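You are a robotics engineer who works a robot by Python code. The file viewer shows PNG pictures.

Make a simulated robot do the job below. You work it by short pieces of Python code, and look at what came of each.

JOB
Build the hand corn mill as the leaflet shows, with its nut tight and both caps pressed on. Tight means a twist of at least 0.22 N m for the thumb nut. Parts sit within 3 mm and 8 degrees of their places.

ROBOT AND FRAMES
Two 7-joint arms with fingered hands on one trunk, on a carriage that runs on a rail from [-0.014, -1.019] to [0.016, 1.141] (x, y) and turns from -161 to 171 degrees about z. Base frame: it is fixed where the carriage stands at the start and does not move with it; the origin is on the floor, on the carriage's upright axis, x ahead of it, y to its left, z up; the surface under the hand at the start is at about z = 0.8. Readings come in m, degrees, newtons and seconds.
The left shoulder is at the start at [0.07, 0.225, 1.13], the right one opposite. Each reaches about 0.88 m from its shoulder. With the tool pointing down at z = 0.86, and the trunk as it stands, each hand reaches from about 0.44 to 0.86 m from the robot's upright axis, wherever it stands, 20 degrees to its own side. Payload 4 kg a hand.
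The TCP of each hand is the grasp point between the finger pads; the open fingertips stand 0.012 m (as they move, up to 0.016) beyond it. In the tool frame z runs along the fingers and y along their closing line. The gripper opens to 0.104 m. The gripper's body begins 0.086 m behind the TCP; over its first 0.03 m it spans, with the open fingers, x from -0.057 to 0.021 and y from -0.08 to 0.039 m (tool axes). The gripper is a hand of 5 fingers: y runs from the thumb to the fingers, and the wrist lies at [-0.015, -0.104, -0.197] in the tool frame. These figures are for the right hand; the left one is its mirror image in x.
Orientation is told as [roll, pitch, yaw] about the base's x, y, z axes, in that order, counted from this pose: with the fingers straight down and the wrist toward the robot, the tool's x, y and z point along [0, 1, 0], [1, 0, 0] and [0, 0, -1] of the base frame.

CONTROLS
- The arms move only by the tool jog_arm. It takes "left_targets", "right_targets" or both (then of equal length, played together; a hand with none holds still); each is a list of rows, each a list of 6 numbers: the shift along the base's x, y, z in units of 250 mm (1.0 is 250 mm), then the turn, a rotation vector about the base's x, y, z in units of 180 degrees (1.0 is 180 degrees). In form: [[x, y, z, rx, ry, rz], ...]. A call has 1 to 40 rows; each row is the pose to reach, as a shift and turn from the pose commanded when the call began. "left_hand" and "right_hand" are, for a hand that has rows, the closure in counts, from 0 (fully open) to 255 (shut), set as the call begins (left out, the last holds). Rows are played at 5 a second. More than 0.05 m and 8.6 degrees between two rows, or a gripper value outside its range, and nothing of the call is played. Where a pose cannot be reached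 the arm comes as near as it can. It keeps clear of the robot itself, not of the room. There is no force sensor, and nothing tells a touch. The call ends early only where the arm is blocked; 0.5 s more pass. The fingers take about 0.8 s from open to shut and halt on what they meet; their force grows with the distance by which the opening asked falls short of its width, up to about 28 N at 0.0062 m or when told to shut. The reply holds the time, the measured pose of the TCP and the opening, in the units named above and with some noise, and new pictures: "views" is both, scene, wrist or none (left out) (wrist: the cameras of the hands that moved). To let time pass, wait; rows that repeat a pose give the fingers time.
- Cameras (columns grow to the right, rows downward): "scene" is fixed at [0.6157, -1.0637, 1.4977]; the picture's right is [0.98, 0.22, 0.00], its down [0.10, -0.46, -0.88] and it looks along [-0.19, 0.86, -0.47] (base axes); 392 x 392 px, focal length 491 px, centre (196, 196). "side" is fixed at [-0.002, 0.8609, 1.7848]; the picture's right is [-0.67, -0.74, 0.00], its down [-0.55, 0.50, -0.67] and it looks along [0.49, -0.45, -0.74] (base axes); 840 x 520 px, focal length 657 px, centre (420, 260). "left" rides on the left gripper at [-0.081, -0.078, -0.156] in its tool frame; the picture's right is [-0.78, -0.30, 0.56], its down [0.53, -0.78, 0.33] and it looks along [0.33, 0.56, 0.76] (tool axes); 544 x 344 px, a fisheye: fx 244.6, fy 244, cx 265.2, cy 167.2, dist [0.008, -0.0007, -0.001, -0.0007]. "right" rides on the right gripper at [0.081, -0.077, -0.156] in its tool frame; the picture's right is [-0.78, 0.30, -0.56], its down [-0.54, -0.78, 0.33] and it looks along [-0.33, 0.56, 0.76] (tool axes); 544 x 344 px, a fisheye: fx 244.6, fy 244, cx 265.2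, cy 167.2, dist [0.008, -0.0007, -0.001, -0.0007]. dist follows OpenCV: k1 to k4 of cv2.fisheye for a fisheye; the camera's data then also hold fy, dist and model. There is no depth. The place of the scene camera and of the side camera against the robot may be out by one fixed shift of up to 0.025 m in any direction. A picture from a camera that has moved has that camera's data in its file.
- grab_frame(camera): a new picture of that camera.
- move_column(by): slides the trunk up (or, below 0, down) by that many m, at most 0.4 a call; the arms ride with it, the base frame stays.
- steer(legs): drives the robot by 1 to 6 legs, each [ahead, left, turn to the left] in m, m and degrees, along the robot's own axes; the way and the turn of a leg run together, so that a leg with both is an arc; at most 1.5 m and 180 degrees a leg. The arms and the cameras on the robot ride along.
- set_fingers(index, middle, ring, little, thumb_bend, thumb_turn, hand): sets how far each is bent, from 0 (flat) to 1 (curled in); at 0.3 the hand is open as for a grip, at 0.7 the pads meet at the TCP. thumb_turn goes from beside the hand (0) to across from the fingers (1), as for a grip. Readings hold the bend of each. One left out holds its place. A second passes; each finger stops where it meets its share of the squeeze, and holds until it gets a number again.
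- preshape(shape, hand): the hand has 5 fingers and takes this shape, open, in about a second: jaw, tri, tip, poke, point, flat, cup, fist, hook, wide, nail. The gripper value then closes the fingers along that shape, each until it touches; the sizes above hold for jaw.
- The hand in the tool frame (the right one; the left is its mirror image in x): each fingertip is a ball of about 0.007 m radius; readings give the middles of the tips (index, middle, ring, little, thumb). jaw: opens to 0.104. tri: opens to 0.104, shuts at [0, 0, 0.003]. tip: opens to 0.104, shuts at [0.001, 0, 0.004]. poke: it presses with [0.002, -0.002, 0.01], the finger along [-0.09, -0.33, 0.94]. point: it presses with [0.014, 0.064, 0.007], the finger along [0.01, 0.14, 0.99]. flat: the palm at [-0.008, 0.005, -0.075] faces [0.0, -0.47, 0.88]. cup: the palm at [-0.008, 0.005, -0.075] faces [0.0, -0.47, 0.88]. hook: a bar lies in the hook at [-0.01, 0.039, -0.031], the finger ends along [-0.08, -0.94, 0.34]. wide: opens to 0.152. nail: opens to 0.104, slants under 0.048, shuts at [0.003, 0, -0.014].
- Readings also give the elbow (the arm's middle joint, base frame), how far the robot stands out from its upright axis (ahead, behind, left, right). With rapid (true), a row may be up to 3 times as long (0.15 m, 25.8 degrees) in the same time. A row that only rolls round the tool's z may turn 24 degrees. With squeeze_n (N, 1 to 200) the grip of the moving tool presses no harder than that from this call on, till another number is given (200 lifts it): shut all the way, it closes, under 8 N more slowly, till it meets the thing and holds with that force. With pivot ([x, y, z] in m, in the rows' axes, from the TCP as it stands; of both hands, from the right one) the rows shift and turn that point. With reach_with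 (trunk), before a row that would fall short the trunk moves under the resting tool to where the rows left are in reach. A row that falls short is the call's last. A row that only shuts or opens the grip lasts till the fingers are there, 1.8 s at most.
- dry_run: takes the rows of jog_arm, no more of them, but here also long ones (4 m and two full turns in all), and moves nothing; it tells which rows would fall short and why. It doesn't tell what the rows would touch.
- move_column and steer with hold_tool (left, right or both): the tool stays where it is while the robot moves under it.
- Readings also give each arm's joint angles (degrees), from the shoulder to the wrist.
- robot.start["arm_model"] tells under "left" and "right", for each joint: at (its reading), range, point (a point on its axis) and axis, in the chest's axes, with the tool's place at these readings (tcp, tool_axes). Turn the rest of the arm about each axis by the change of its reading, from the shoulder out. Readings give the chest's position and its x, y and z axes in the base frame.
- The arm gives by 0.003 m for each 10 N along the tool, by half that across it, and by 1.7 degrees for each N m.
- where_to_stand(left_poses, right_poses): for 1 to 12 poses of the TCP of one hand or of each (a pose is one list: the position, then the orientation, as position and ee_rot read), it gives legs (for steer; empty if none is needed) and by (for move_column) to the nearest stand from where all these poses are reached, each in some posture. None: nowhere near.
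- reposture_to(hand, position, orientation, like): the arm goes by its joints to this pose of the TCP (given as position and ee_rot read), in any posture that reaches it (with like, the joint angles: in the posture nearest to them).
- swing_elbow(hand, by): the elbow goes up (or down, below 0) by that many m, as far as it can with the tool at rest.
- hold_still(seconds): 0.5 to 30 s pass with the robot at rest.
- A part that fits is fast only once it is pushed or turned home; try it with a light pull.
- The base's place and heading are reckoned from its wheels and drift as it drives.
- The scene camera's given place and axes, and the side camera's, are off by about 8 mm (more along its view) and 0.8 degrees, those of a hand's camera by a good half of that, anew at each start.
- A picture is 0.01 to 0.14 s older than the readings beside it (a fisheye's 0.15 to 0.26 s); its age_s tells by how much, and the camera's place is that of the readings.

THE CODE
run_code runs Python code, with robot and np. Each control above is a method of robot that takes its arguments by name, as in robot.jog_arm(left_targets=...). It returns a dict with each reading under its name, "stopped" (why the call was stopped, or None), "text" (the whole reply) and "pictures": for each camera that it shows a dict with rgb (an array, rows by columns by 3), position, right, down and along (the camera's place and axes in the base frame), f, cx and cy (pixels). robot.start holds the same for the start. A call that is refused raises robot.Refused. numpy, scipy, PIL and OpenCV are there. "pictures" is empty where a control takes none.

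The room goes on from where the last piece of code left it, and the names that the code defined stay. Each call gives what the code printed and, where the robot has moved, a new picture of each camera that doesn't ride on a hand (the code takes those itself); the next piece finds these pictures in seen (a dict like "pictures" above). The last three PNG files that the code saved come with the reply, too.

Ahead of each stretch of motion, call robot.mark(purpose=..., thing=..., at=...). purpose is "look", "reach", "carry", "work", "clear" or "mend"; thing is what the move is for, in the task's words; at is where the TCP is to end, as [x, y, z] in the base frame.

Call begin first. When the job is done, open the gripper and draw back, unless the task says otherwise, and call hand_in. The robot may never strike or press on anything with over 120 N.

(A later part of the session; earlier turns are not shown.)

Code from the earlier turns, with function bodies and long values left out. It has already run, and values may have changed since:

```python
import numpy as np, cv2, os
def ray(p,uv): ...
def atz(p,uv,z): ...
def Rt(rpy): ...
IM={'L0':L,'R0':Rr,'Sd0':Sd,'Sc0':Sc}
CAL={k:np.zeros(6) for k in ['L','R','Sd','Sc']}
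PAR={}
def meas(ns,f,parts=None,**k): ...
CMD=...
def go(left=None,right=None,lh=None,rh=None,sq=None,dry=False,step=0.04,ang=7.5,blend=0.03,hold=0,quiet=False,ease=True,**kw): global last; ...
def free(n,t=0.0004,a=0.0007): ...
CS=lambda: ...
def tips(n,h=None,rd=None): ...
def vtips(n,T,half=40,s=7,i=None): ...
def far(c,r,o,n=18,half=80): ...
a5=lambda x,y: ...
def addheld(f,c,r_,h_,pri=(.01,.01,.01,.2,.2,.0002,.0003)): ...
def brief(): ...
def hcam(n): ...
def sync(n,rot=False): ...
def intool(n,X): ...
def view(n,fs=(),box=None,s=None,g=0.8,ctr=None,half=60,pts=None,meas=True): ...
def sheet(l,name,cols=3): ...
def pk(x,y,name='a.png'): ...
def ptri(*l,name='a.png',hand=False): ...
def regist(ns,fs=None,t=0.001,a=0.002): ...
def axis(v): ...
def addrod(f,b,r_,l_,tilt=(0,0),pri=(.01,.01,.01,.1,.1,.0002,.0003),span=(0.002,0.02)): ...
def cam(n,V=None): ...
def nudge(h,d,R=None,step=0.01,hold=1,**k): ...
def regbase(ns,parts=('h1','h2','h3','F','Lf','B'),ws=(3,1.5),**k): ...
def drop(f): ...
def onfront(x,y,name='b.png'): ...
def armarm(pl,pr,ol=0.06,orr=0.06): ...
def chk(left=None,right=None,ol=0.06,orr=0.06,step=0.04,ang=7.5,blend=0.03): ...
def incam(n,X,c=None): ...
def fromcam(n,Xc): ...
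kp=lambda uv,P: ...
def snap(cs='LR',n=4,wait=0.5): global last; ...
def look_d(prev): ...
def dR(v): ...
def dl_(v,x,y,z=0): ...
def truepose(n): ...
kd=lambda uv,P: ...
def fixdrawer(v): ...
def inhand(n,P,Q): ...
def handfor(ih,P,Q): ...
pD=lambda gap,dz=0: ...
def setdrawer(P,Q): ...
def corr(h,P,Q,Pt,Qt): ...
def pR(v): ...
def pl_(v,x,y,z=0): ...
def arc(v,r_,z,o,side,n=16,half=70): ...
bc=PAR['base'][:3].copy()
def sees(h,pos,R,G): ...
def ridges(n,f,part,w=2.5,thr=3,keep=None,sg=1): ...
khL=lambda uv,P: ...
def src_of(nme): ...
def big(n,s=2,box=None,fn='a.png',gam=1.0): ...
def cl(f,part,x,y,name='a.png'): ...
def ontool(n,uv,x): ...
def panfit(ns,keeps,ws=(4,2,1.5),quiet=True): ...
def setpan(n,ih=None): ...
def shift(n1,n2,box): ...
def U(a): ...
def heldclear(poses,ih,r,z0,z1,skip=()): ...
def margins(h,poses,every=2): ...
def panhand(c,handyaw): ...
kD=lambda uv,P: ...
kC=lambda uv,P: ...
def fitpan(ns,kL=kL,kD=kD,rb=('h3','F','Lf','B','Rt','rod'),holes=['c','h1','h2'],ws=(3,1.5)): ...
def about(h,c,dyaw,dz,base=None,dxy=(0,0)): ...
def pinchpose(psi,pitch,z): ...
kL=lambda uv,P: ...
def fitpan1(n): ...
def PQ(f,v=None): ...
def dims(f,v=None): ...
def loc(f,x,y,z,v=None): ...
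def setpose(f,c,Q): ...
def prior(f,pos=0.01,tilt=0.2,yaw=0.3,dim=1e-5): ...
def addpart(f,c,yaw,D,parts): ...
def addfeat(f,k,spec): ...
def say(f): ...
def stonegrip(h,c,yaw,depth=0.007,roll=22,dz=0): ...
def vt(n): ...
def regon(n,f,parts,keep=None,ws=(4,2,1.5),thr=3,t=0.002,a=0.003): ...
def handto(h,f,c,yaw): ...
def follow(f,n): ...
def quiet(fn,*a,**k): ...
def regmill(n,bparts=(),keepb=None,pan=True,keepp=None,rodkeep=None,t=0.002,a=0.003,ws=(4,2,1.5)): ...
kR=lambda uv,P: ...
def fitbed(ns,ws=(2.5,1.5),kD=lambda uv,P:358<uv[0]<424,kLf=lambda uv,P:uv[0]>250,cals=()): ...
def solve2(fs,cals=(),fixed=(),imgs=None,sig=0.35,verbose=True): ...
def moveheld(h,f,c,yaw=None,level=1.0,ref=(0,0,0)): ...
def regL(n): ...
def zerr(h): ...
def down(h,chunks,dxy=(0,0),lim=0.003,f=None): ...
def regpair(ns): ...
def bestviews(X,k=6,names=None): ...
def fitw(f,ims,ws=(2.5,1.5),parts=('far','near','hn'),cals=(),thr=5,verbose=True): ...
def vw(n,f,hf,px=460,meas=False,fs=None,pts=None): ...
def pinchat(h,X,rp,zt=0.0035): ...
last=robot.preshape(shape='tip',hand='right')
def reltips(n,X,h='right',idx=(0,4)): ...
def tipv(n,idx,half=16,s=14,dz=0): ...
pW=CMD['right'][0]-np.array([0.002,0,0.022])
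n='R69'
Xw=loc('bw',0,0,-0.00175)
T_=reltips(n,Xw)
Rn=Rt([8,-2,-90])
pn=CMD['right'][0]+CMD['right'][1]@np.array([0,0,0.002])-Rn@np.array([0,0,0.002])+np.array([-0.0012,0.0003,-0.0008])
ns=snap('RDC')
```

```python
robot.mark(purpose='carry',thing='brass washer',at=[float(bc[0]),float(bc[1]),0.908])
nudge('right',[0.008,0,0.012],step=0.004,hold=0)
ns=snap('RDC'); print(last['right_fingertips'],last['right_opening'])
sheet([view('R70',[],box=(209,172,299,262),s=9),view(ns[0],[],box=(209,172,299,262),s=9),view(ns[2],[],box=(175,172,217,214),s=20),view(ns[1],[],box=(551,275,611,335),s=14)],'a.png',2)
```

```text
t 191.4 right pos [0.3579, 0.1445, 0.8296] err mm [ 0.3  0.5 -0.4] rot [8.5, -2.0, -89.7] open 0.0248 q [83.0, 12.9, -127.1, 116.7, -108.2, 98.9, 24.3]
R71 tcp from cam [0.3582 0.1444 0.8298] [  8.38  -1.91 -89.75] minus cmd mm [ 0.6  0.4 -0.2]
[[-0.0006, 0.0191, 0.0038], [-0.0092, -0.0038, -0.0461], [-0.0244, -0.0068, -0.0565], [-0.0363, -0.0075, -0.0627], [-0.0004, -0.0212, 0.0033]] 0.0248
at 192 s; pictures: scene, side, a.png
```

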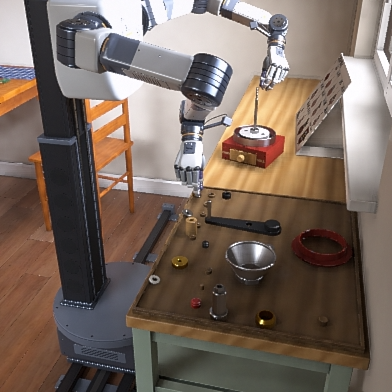

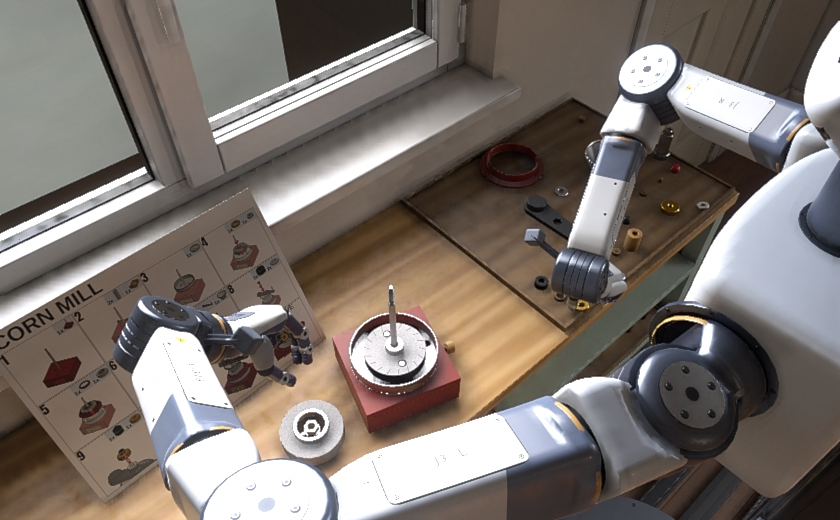

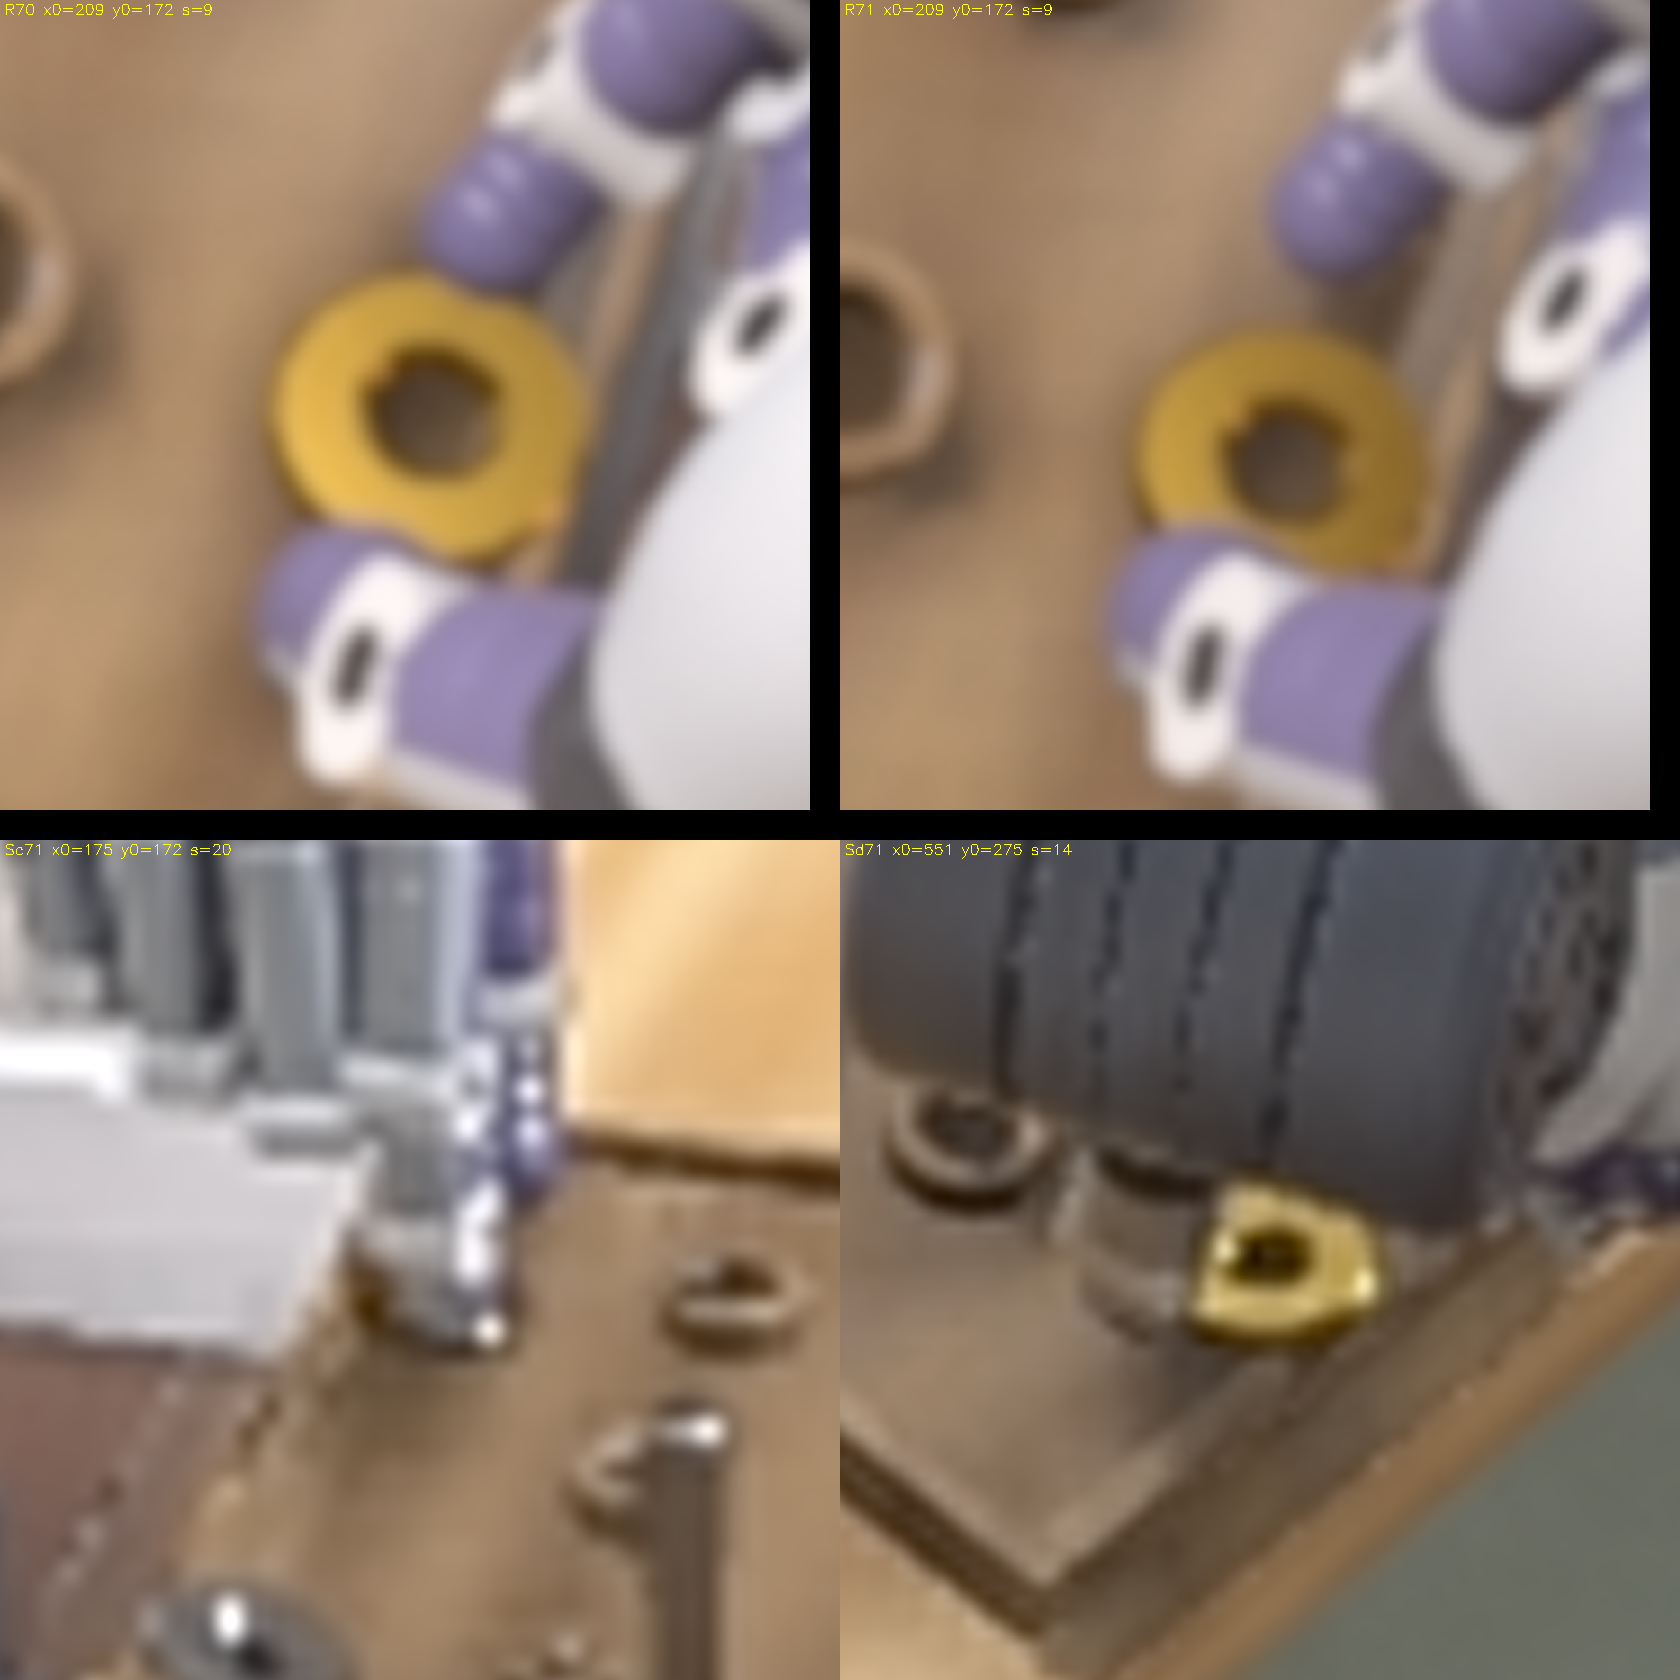

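```python
def cmdreg(n,off=(0,0,0),rot=False):
    h={'L':'left','R':'right'}[n[0]]; CAL[n]=np.zeros(6); free(n,0.002,0.003); CAL[n][:3]=IM[n]['cmd'][0]-np.array(off)-truepose(n)[0]
cmdreg('R71'); drop('bw'); PAR['bw'][:3]=atz(cam('R71'),pk(1290,462)[1],0.8186); PAR['bw'][3:5]=[0.05,0.31]; prior('bw',[0.003,0.003,0.0001],0.02,1e-5,[0.0005,0.001,1e-5])
for w in (2,1.5):
    meas(['R71'],'bw',['top','hole'],w=w,thr=4,keep=lambda uv,P:uv[1]<229); solve2(['bw'],verbose=False)
say('bw'); Xw=loc('bw',0,0,-0.0016); print('mid',Xw,'pinch point now',CMD['right'][0]+CMD['right'][1]@np.array([0,0,0.002]))
# rim inner top edge
for xy in ((1398,360),(1440,220)): print(atz(cam('R71'),pk(*xy)[1],0.8174))
for xy,nm_ in (((1335,218),'index'),((1183,605),'thumb')):
    n,uv=pk(*xy); c=cam(n); p,R=truepose(n); o=(c['position']-p)@R; d=ray(c,uv)@R
    print(nm_,[np.round(o+d*(z-o[2])/d[2],4) for z in(0,0.002,0.004)])
```

```text
bw c [0.3501 0.1423 0.8186] from rod mm [-124.1 -346.1] axis deg [17.8 -2.4] yaw -0.0 {'r': np.float64(13.5), 'ri': np.float64(6.6), 'h': np.float64(2.9)}
mid [0.3496 0.1424 0.8171] pinch point now [0.3579 0.1439 0.828 ]
[0.3424 0.1267 0.8174]
[0.3427 0.1101 0.8174]
index [array([0.0002, 0.0202, 0.    ]), array([-0.0008,  0.0214,  0.002 ]), array([-0.0018,  0.0226,  0.004 ])]
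thumb [array([ 0.0012, -0.0197,  0.    ]), array([ 0.0002, -0.019 ,  0.002 ]), array([-0.0008, -0.0183,  0.004 ])]
at 192 s; pictures: none, as the robot has not moved
```

```python
robot.mark(purpose='mend',thing='brass washer',at=[0.3497,0.1424,0.819])
pn=np.array([0.3499,0.1425,0.8171])-Rn@np.array([0,0,0.002]); print(pn)
go(right=[(np.r_[pn[:2],0.8295],Rn),(pn,Rn)],rh=160,step=0.004,blend=0.004)
go(right=[(pn,Rn)],rh=212,sq=10,hold=2)
ns=snap('R'); print(last['right_fingertips'],last['right_opening'])
sheet([view('R70',[],box=(209,172,299,262),s=9),view(ns[0],[],box=(209,172,299,262),s=9)],'a.png',2)
```

```text
[0.3496 0.1426 0.8191]
t 193.5 right pos [0.3506, 0.1458, 0.8205] err mm [1.  3.2 1.4] rot [8.5, -1.8, -89.7] open 0.0386 q [81.6, 12.5, -127.9, 116.8, -109.4, 98.5, 25.7]
t 194.9 right pos [0.349, 0.1459, 0.8204] err mm [-0.6  3.3  1.3] rot [8.5, -1.9, -89.7] open 0.0271 q [81.5, 12.3, -127.9, 116.6, -109.4, 98.6, 25.7]
R72 tcp from cam [0.3494 0.1445 0.8205] [  8.5   -2.02 -89.7 ] minus cmd mm [-0.2  1.9  1.4]
[[0.0005, 0.0169, 0.0034], [-0.0086, -0.0019, -0.06], [-0.0248, -0.0052, -0.065], [-0.0367, -0.0045, -0.0705], [0.0005, -0.0189, 0.0021]] 0.026
at 195 s; pictures: scene, side, a.png
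```

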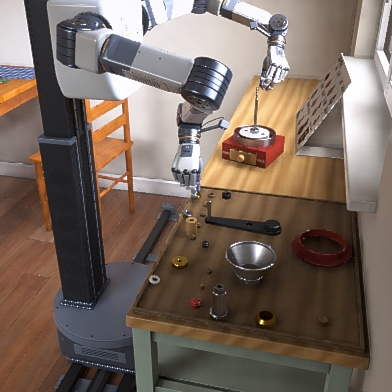

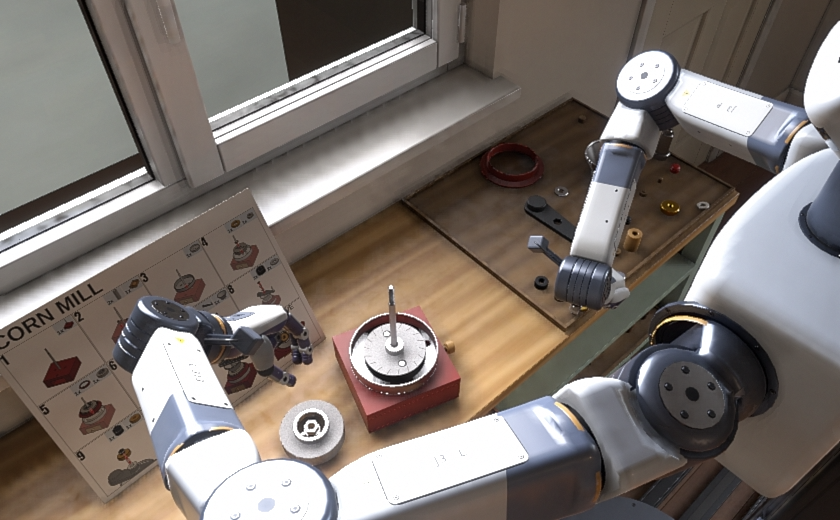

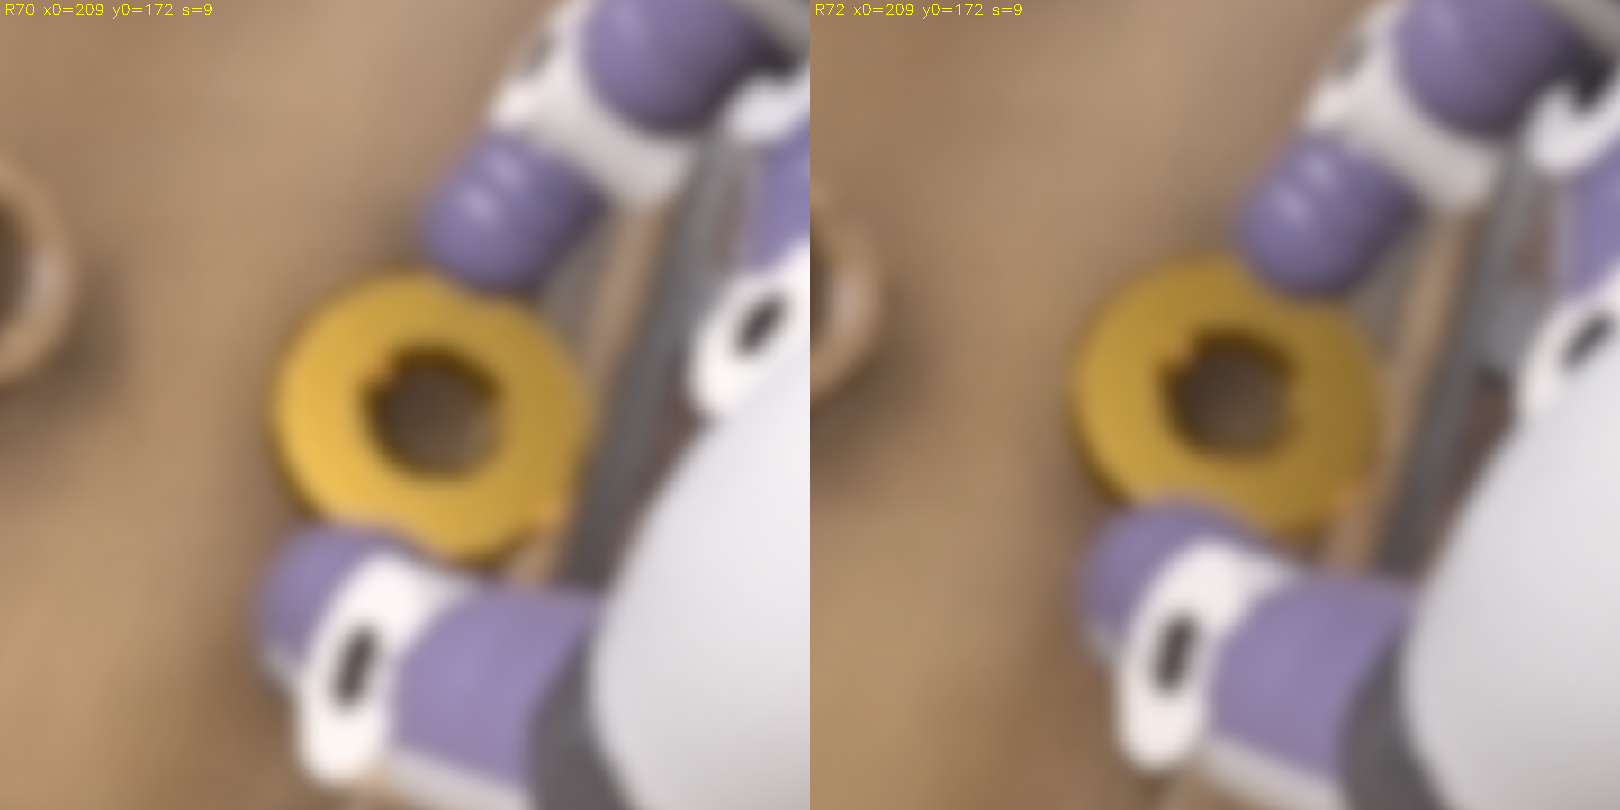

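```python
robot.mark(purpose='carry',thing='brass washer',at=[float(bc[0]),float(bc[1]),0.908])
nudge('right',[0.006,0,0.016],step=0.004,hold=0)
ns=snap('RDC'); print(last['right_fingertips'],last['right_opening'])
sheet([view('R72',[],box=(209,172,299,262),s=9),view(ns[0],[],box=(209,172,299,262),s=9),view(ns[2],[],box=(175,172,217,214),s=20),view(ns[1],[],box=(551,275,611,335),s=14)],'a.png',2)
```

```text
t 197.1 right pos [0.3558, 0.1442, 0.835] err mm [ 0.2  1.6 -0.1] rot [8.4, -1.9, -89.7] open 0.0179 q [83.4, 13.1, -126.7, 117.7, -107.8, 99.4, 24.7]
R73 tcp from cam [0.3553 0.1442 0.8345] [  8.39  -1.96 -89.65] minus cmd mm [-0.3  1.7 -0.6]
[[0.0011, 0.0149, 0.0041], [-0.0084, -0.0035, -0.0537], [-0.0253, -0.0058, -0.0622], [-0.0365, -0.0078, -0.0664], [0.0017, -0.0156, 0.0028]] 0.0161
at 198 s; pictures: scene, side, a.png
```

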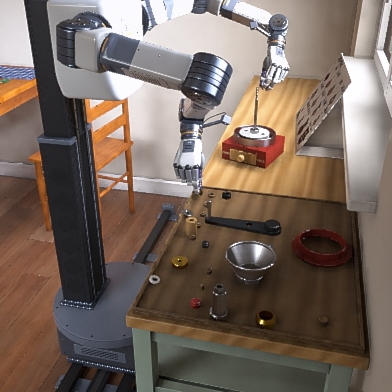

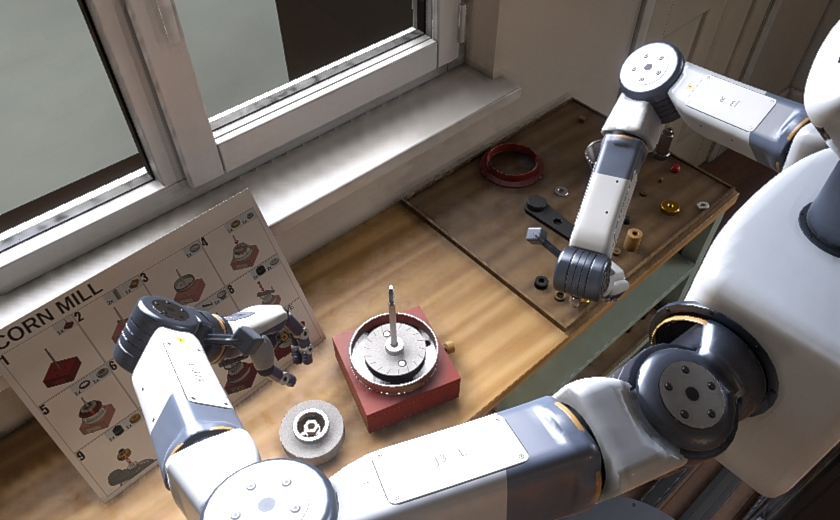

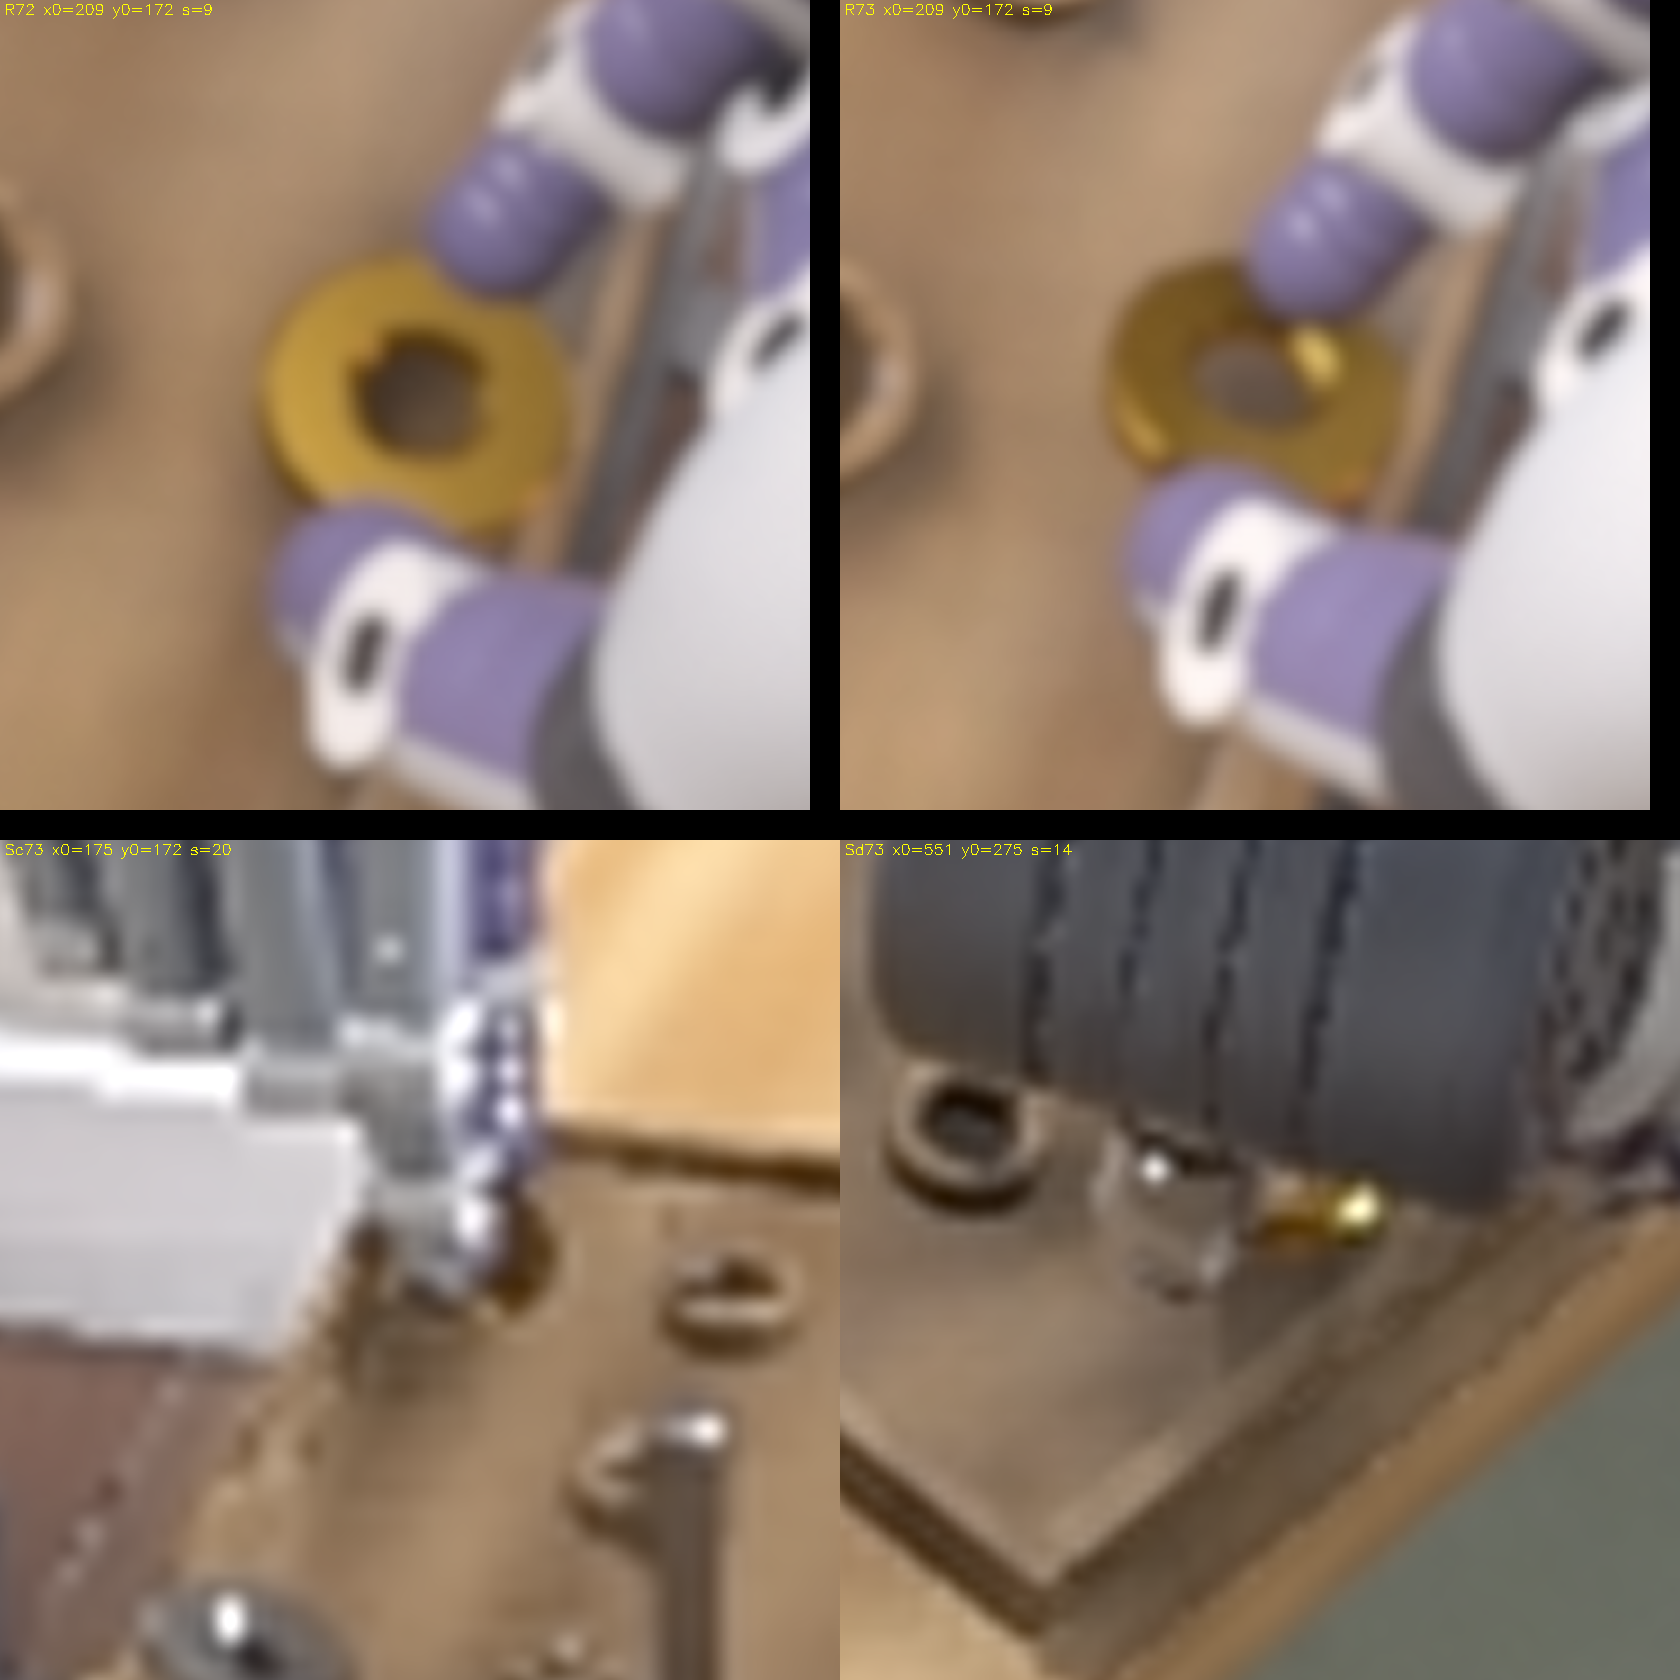

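```python
print(PAR['ringA'][:4],PAR['ringB'][:4],PAR['spacer'][:4])
robot.mark(purpose='mend',thing='brass washer',at=[0.362,0.138,0.823])
go(right=[(np.array([0.3615,0.139,0.832]),Rn),(np.array([0.362,0.138,0.8235]),Rn)],step=0.005,blend=0.004)
ns=snap('R',wait=0); print(last['right_opening'])
go(right=[(np.array([0.362,0.138,0.8245]),Rn)],rh=150,hold=0)
ns+=snap('RC'); print(last['right_opening'])
sheet([view(ns[0],[],box=(199,162,309,272),s=7),view(ns[1],[],box=(199,162,309,272),s=7)],'a.png',2)
```

```text
[0.3944 0.1531 0.8171 0.011 ] [0.3929 0.0977 0.8173 0.011 ] [0.4376 0.156  0.8237 0.0125]
t 199.1 right pos [0.3614, 0.1393, 0.8244] err mm [-0.6  1.3  0.9] rot [8.4, -2.0, -89.7] open 0.0155 q [82.7, 13.6, -127.8, 116.0, -109.3, 98.2, 23.4]
R74 tcp from cam [0.3622 0.1382 0.8236] [  8.29  -1.89 -89.72] minus cmd mm [0.2 0.2 0.1]
0.0155
t 199.8 right pos [0.3613, 0.1392, 0.8245] err mm [-0.7  1.2  0. ] rot [8.4, -2.0, -89.7] open 0.0244 q [82.7, 13.6, -127.8, 116.0, -109.3, 98.2, 23.4]
R75 tcp from cam [0.3622 0.138  0.8237] [  8.29  -1.88 -89.73] minus cmd mm [ 0.2  0.  -0.8]
0.0407
at 200 s; pictures: scene, side, a.png
```

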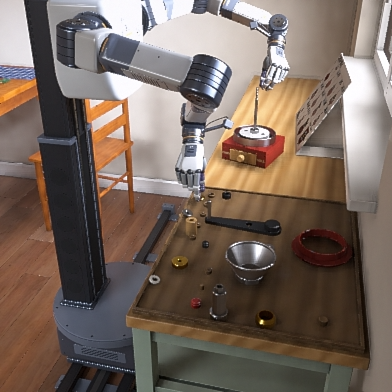

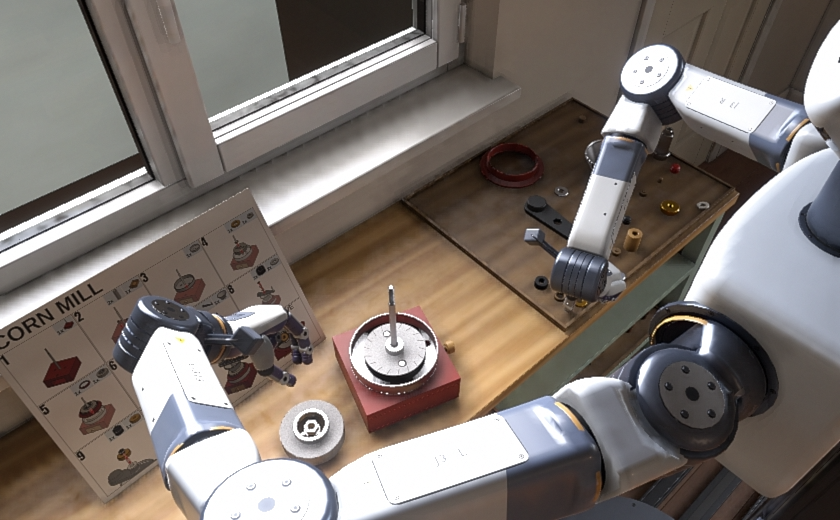

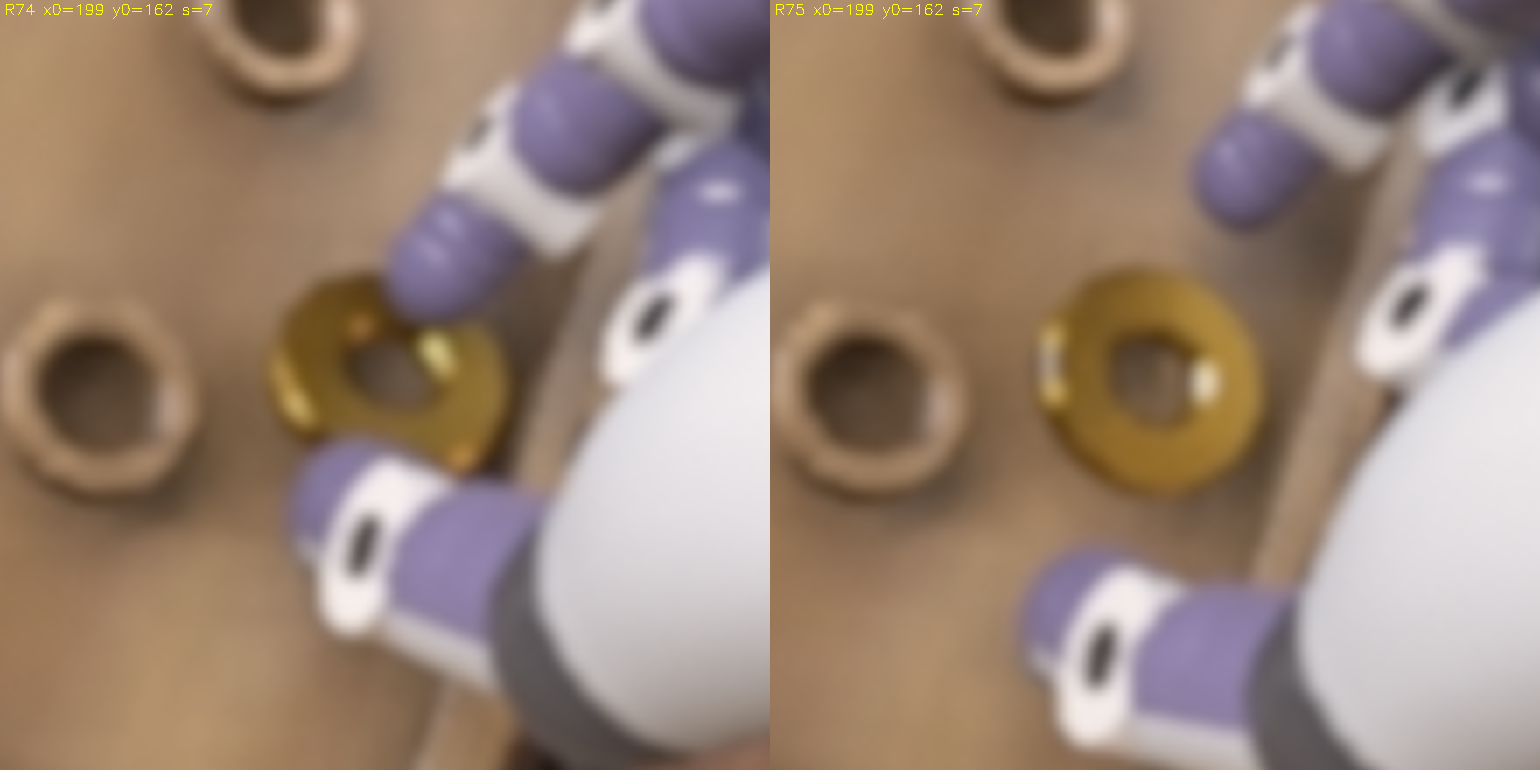

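```python
robot.mark(purpose='mend',thing='brass washer',at=[0.361,0.136,0.81])
go(right=[(np.array([0.361,0.137,0.85]),[0,0,-90])],step=0.012)
last=robot.preshape(shape='nail',hand='right')
go(right=[(np.array([0.361,0.137,0.84]),[0,0,-90])],rh=164,sq=200,step=0.005)
ns=snap('RDC'); print(last['right_fingertips'],last['right_opening'],last['right_bend']); cmdreg(ns[0])
X=np.array([0.361,0.137,0.825])
sheet([view(ns[0],[],ctr=X,half=60,s=7,pts=tips(ns[0])),view(ns[1],[],ctr=X,half=30,s=14),view(ns[2],[],ctr=X,half=21,s=20)],'a.png',2)
```

```text
t 201.4 right pos [0.3631, 0.1392, 0.8491] err mm [ 2.1  2.2 -0.9] rot [0.3, 0.4, -89.9] open 0.041 q [86.3, 17.9, -123.6, 116.9, -101.8, 96.9, 13.8]
t 203.1 right pos [0.3611, 0.139, 0.84] err mm [0.1 2.  0. ] rot [0.4, 0.3, -89.9] open 0.0524 q [85.2, 17.6, -124.3, 115.9, -102.9, 96.3, 13.9]
R76 tcp from cam [0.3617 0.1382 0.8405] [  0.26   0.35 -89.88] minus cmd mm [0.7 1.2 0.5]
[[0.0007, 0.0266, -0.0141], [-0.0086, -0.0034, -0.0477], [-0.0258, -0.007, -0.0552], [-0.0357, -0.0082, -0.0612], [0.0005, -0.0283, -0.0157]] 0.0416 [0.64, 0.93, 0.95, 0.96, 0.42, 1.0]
at 204 s; pictures: scene, side, a.png
```

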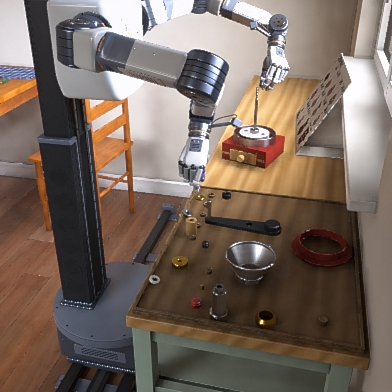

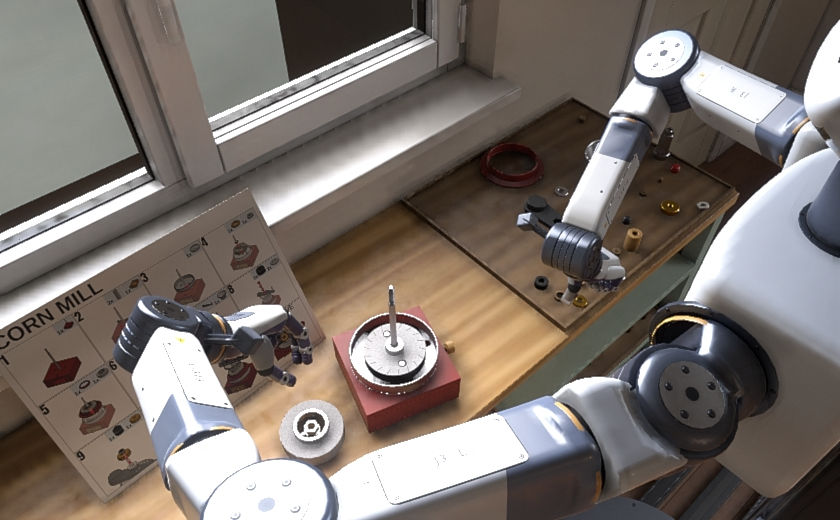

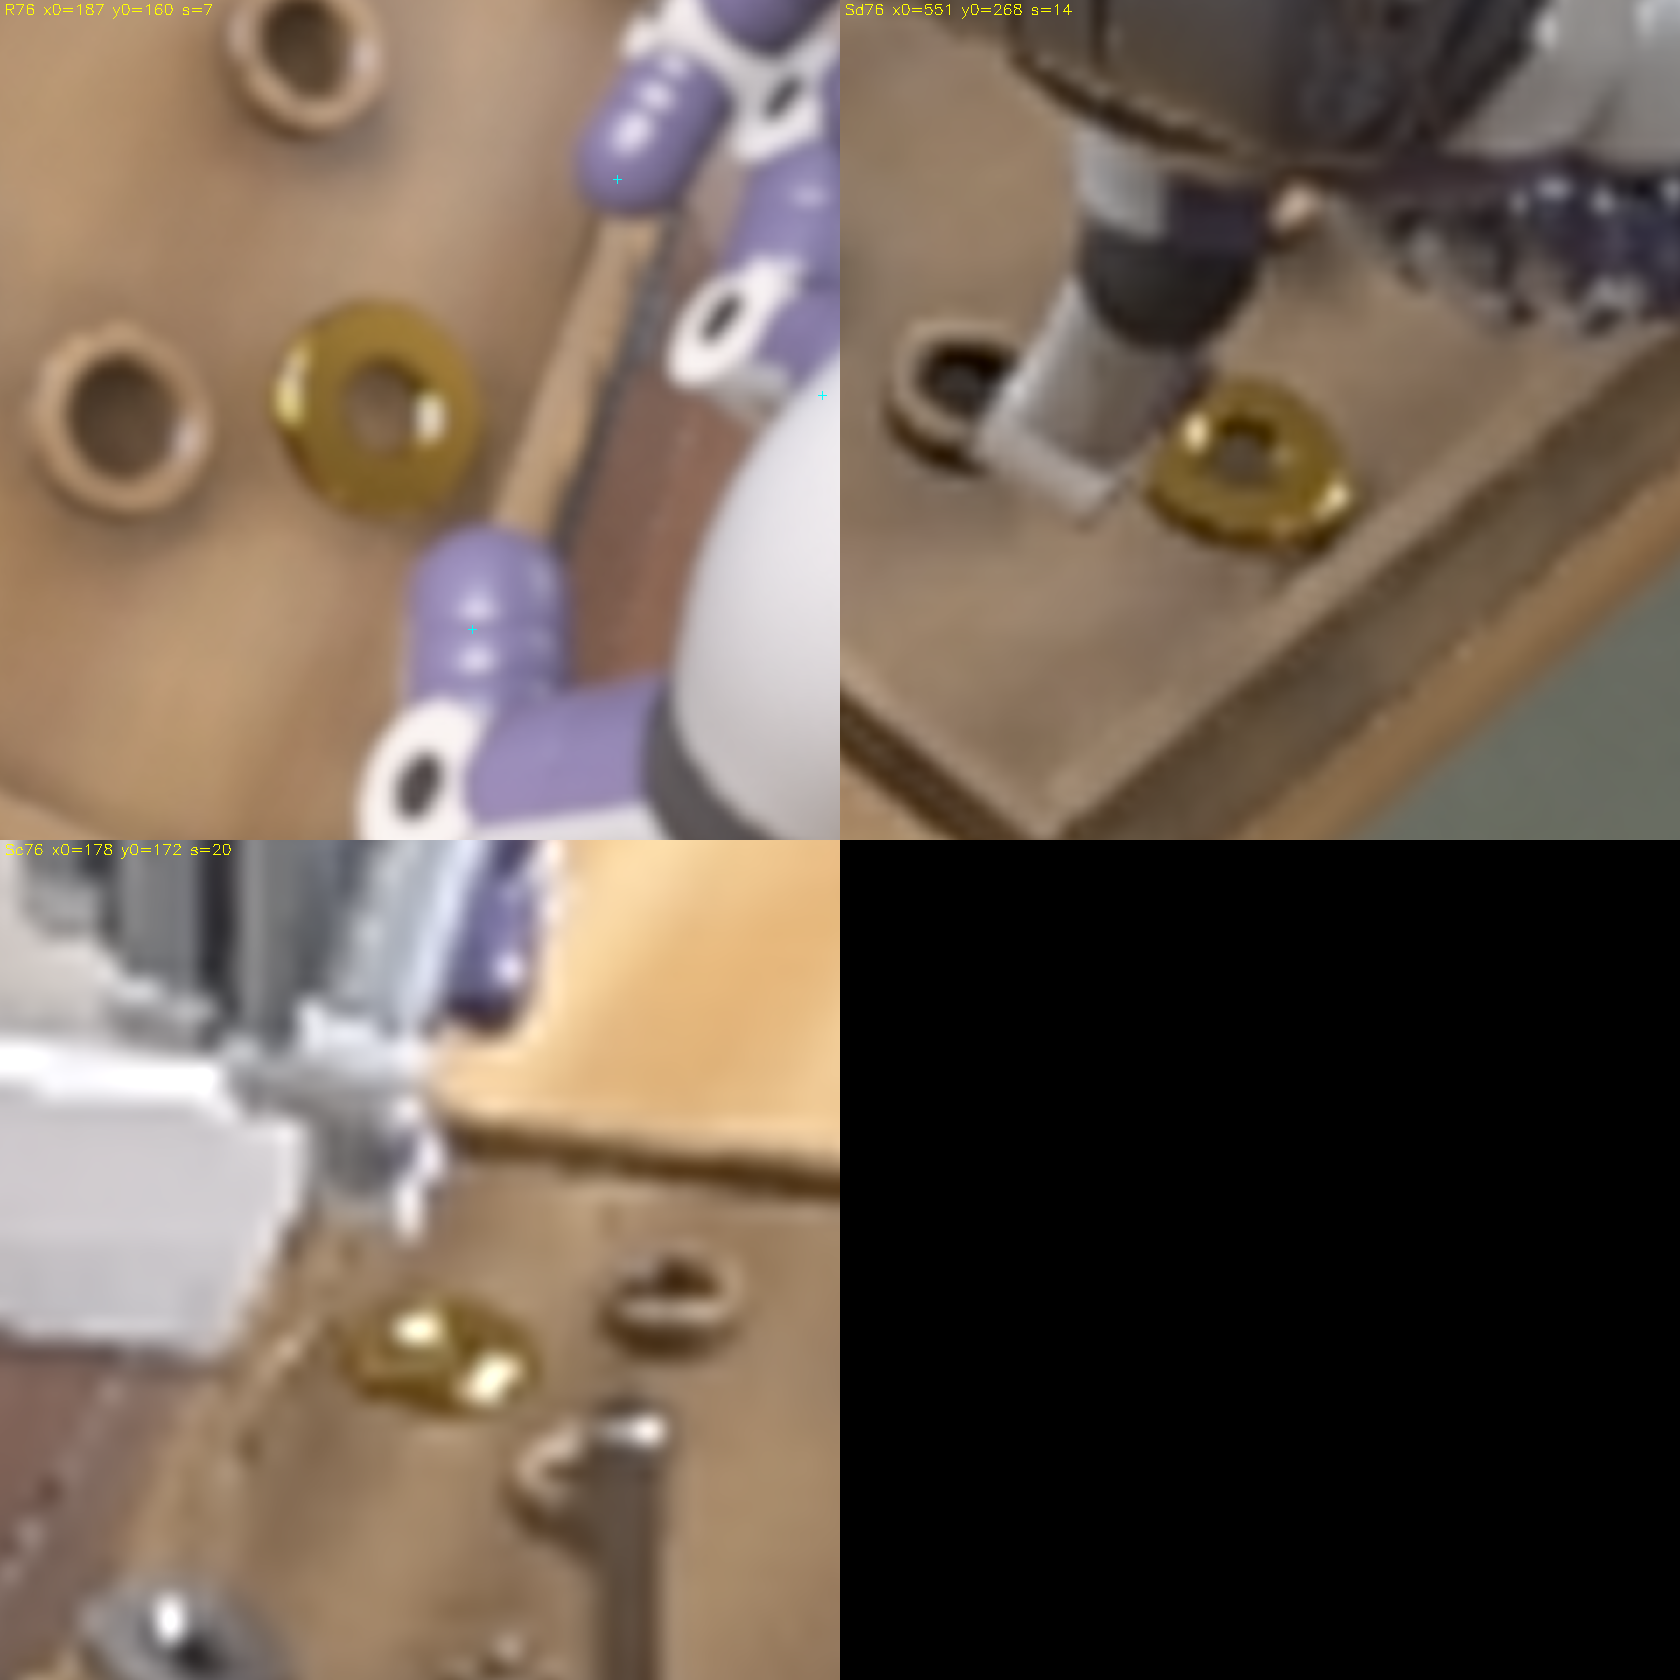

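```python
n=ns[0]; drop('bw'); PAR['bw'][:3]=atz(cam(n),pk(381,408)[1],0.8146); PAR['bw'][3:5]=0; prior('bw',[0.003,0.003,0.0001],1e-4,1e-5,[0.0005,0.001,1e-5])
for w in (2,1.5):
    meas([n],'bw',['far','near'],w=w,thr=3); solve2(['bw'],verbose=False)
say('bw'); Xw=PAR['bw'][:3].copy(); print('Sd',atz(cam(ns[1]),pk(1248,458)[1],0.8146),'Sc',atz(cam(ns[2]),pk(438,1352)[1],0.8146))
Rv=Rt([0,0,-90]); mid=np.array([0.0006,-0.0009,0]); pn=np.r_[(Xw-Rv@mid)[:2],0.812]
go(right=[(np.r_[pn[:2],0.825],Rv),(pn,Rv)],step=0.008,blend=0.005)
for z in (0.8075,0.8045):
    go(right=[(np.r_[pn[:2],z],Rv)],step=0.003); print(last['right_fingertips'][0],last['right_fingertips'][4])
    if zerr('right')>0.002: break
ns=snap('RC'); cmdreg(ns[0]); print(last['right_fingertips'],last['right_opening'])
sheet([view(ns[0],['bw'],ctr=Xw,half=60,s=7),view(ns[1],['bw'],ctr=Xw,half=21,s=20)],'a.png',2)
```

```text
bw c [0.3617 0.1333 0.8146] from rod mm [-112.5 -355.1] axis deg [-0.  0.] yaw -0.0 {'r': np.float64(14.0), 'ri': np.float64(6.6), 'h': np.float64(2.9)}
Sd [0.3625 0.1351 0.8146] Sc [0.364  0.1337 0.8146]
t 205.3 right pos [0.3594, 0.1338, 0.8114] err mm [-1.7  1.4 -0.6] rot [0.3, 0.4, -89.9] open 0.037 q [82.4, 16.8, -127.3, 112.8, -106.1, 93.4, 13.6]
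t 206.0 right pos [0.36, 0.1343, 0.8081] err mm [-1.1  1.9  0.6] rot [0.3, 0.3, -89.9] open 0.037 q [81.8, 16.5, -127.4, 112.1, -106.5, 93.2, 13.6]
[0.0025, 0.0268, -0.0141] [0.0013, -0.0261, -0.0151]
t 206.7 right pos [0.3601, 0.1334, 0.8044] err mm [-1.   1.  -0.1] rot [0.4, 0.5, -89.9] open 0.037 q [81.6, 16.5, -127.6, 111.8, -106.7, 93.0, 13.5]
[0.0025, 0.0268, -0.0141] [0.0013, -0.0261, -0.0151]
R77 tcp from cam [0.3609 0.134  0.8051] [  0.3    0.3  -89.82] minus cmd mm [-0.2  1.6  0.6]
[[0.0025, 0.0268, -0.0141], [-0.0086, -0.0034, -0.0477], [-0.0258, -0.007, -0.0552], [-0.0357, -0.0089, -0.062], [0.0013, -0.0261, -0.0151]] 0.037
at 207 s; pictures: scene, side, a.png
```

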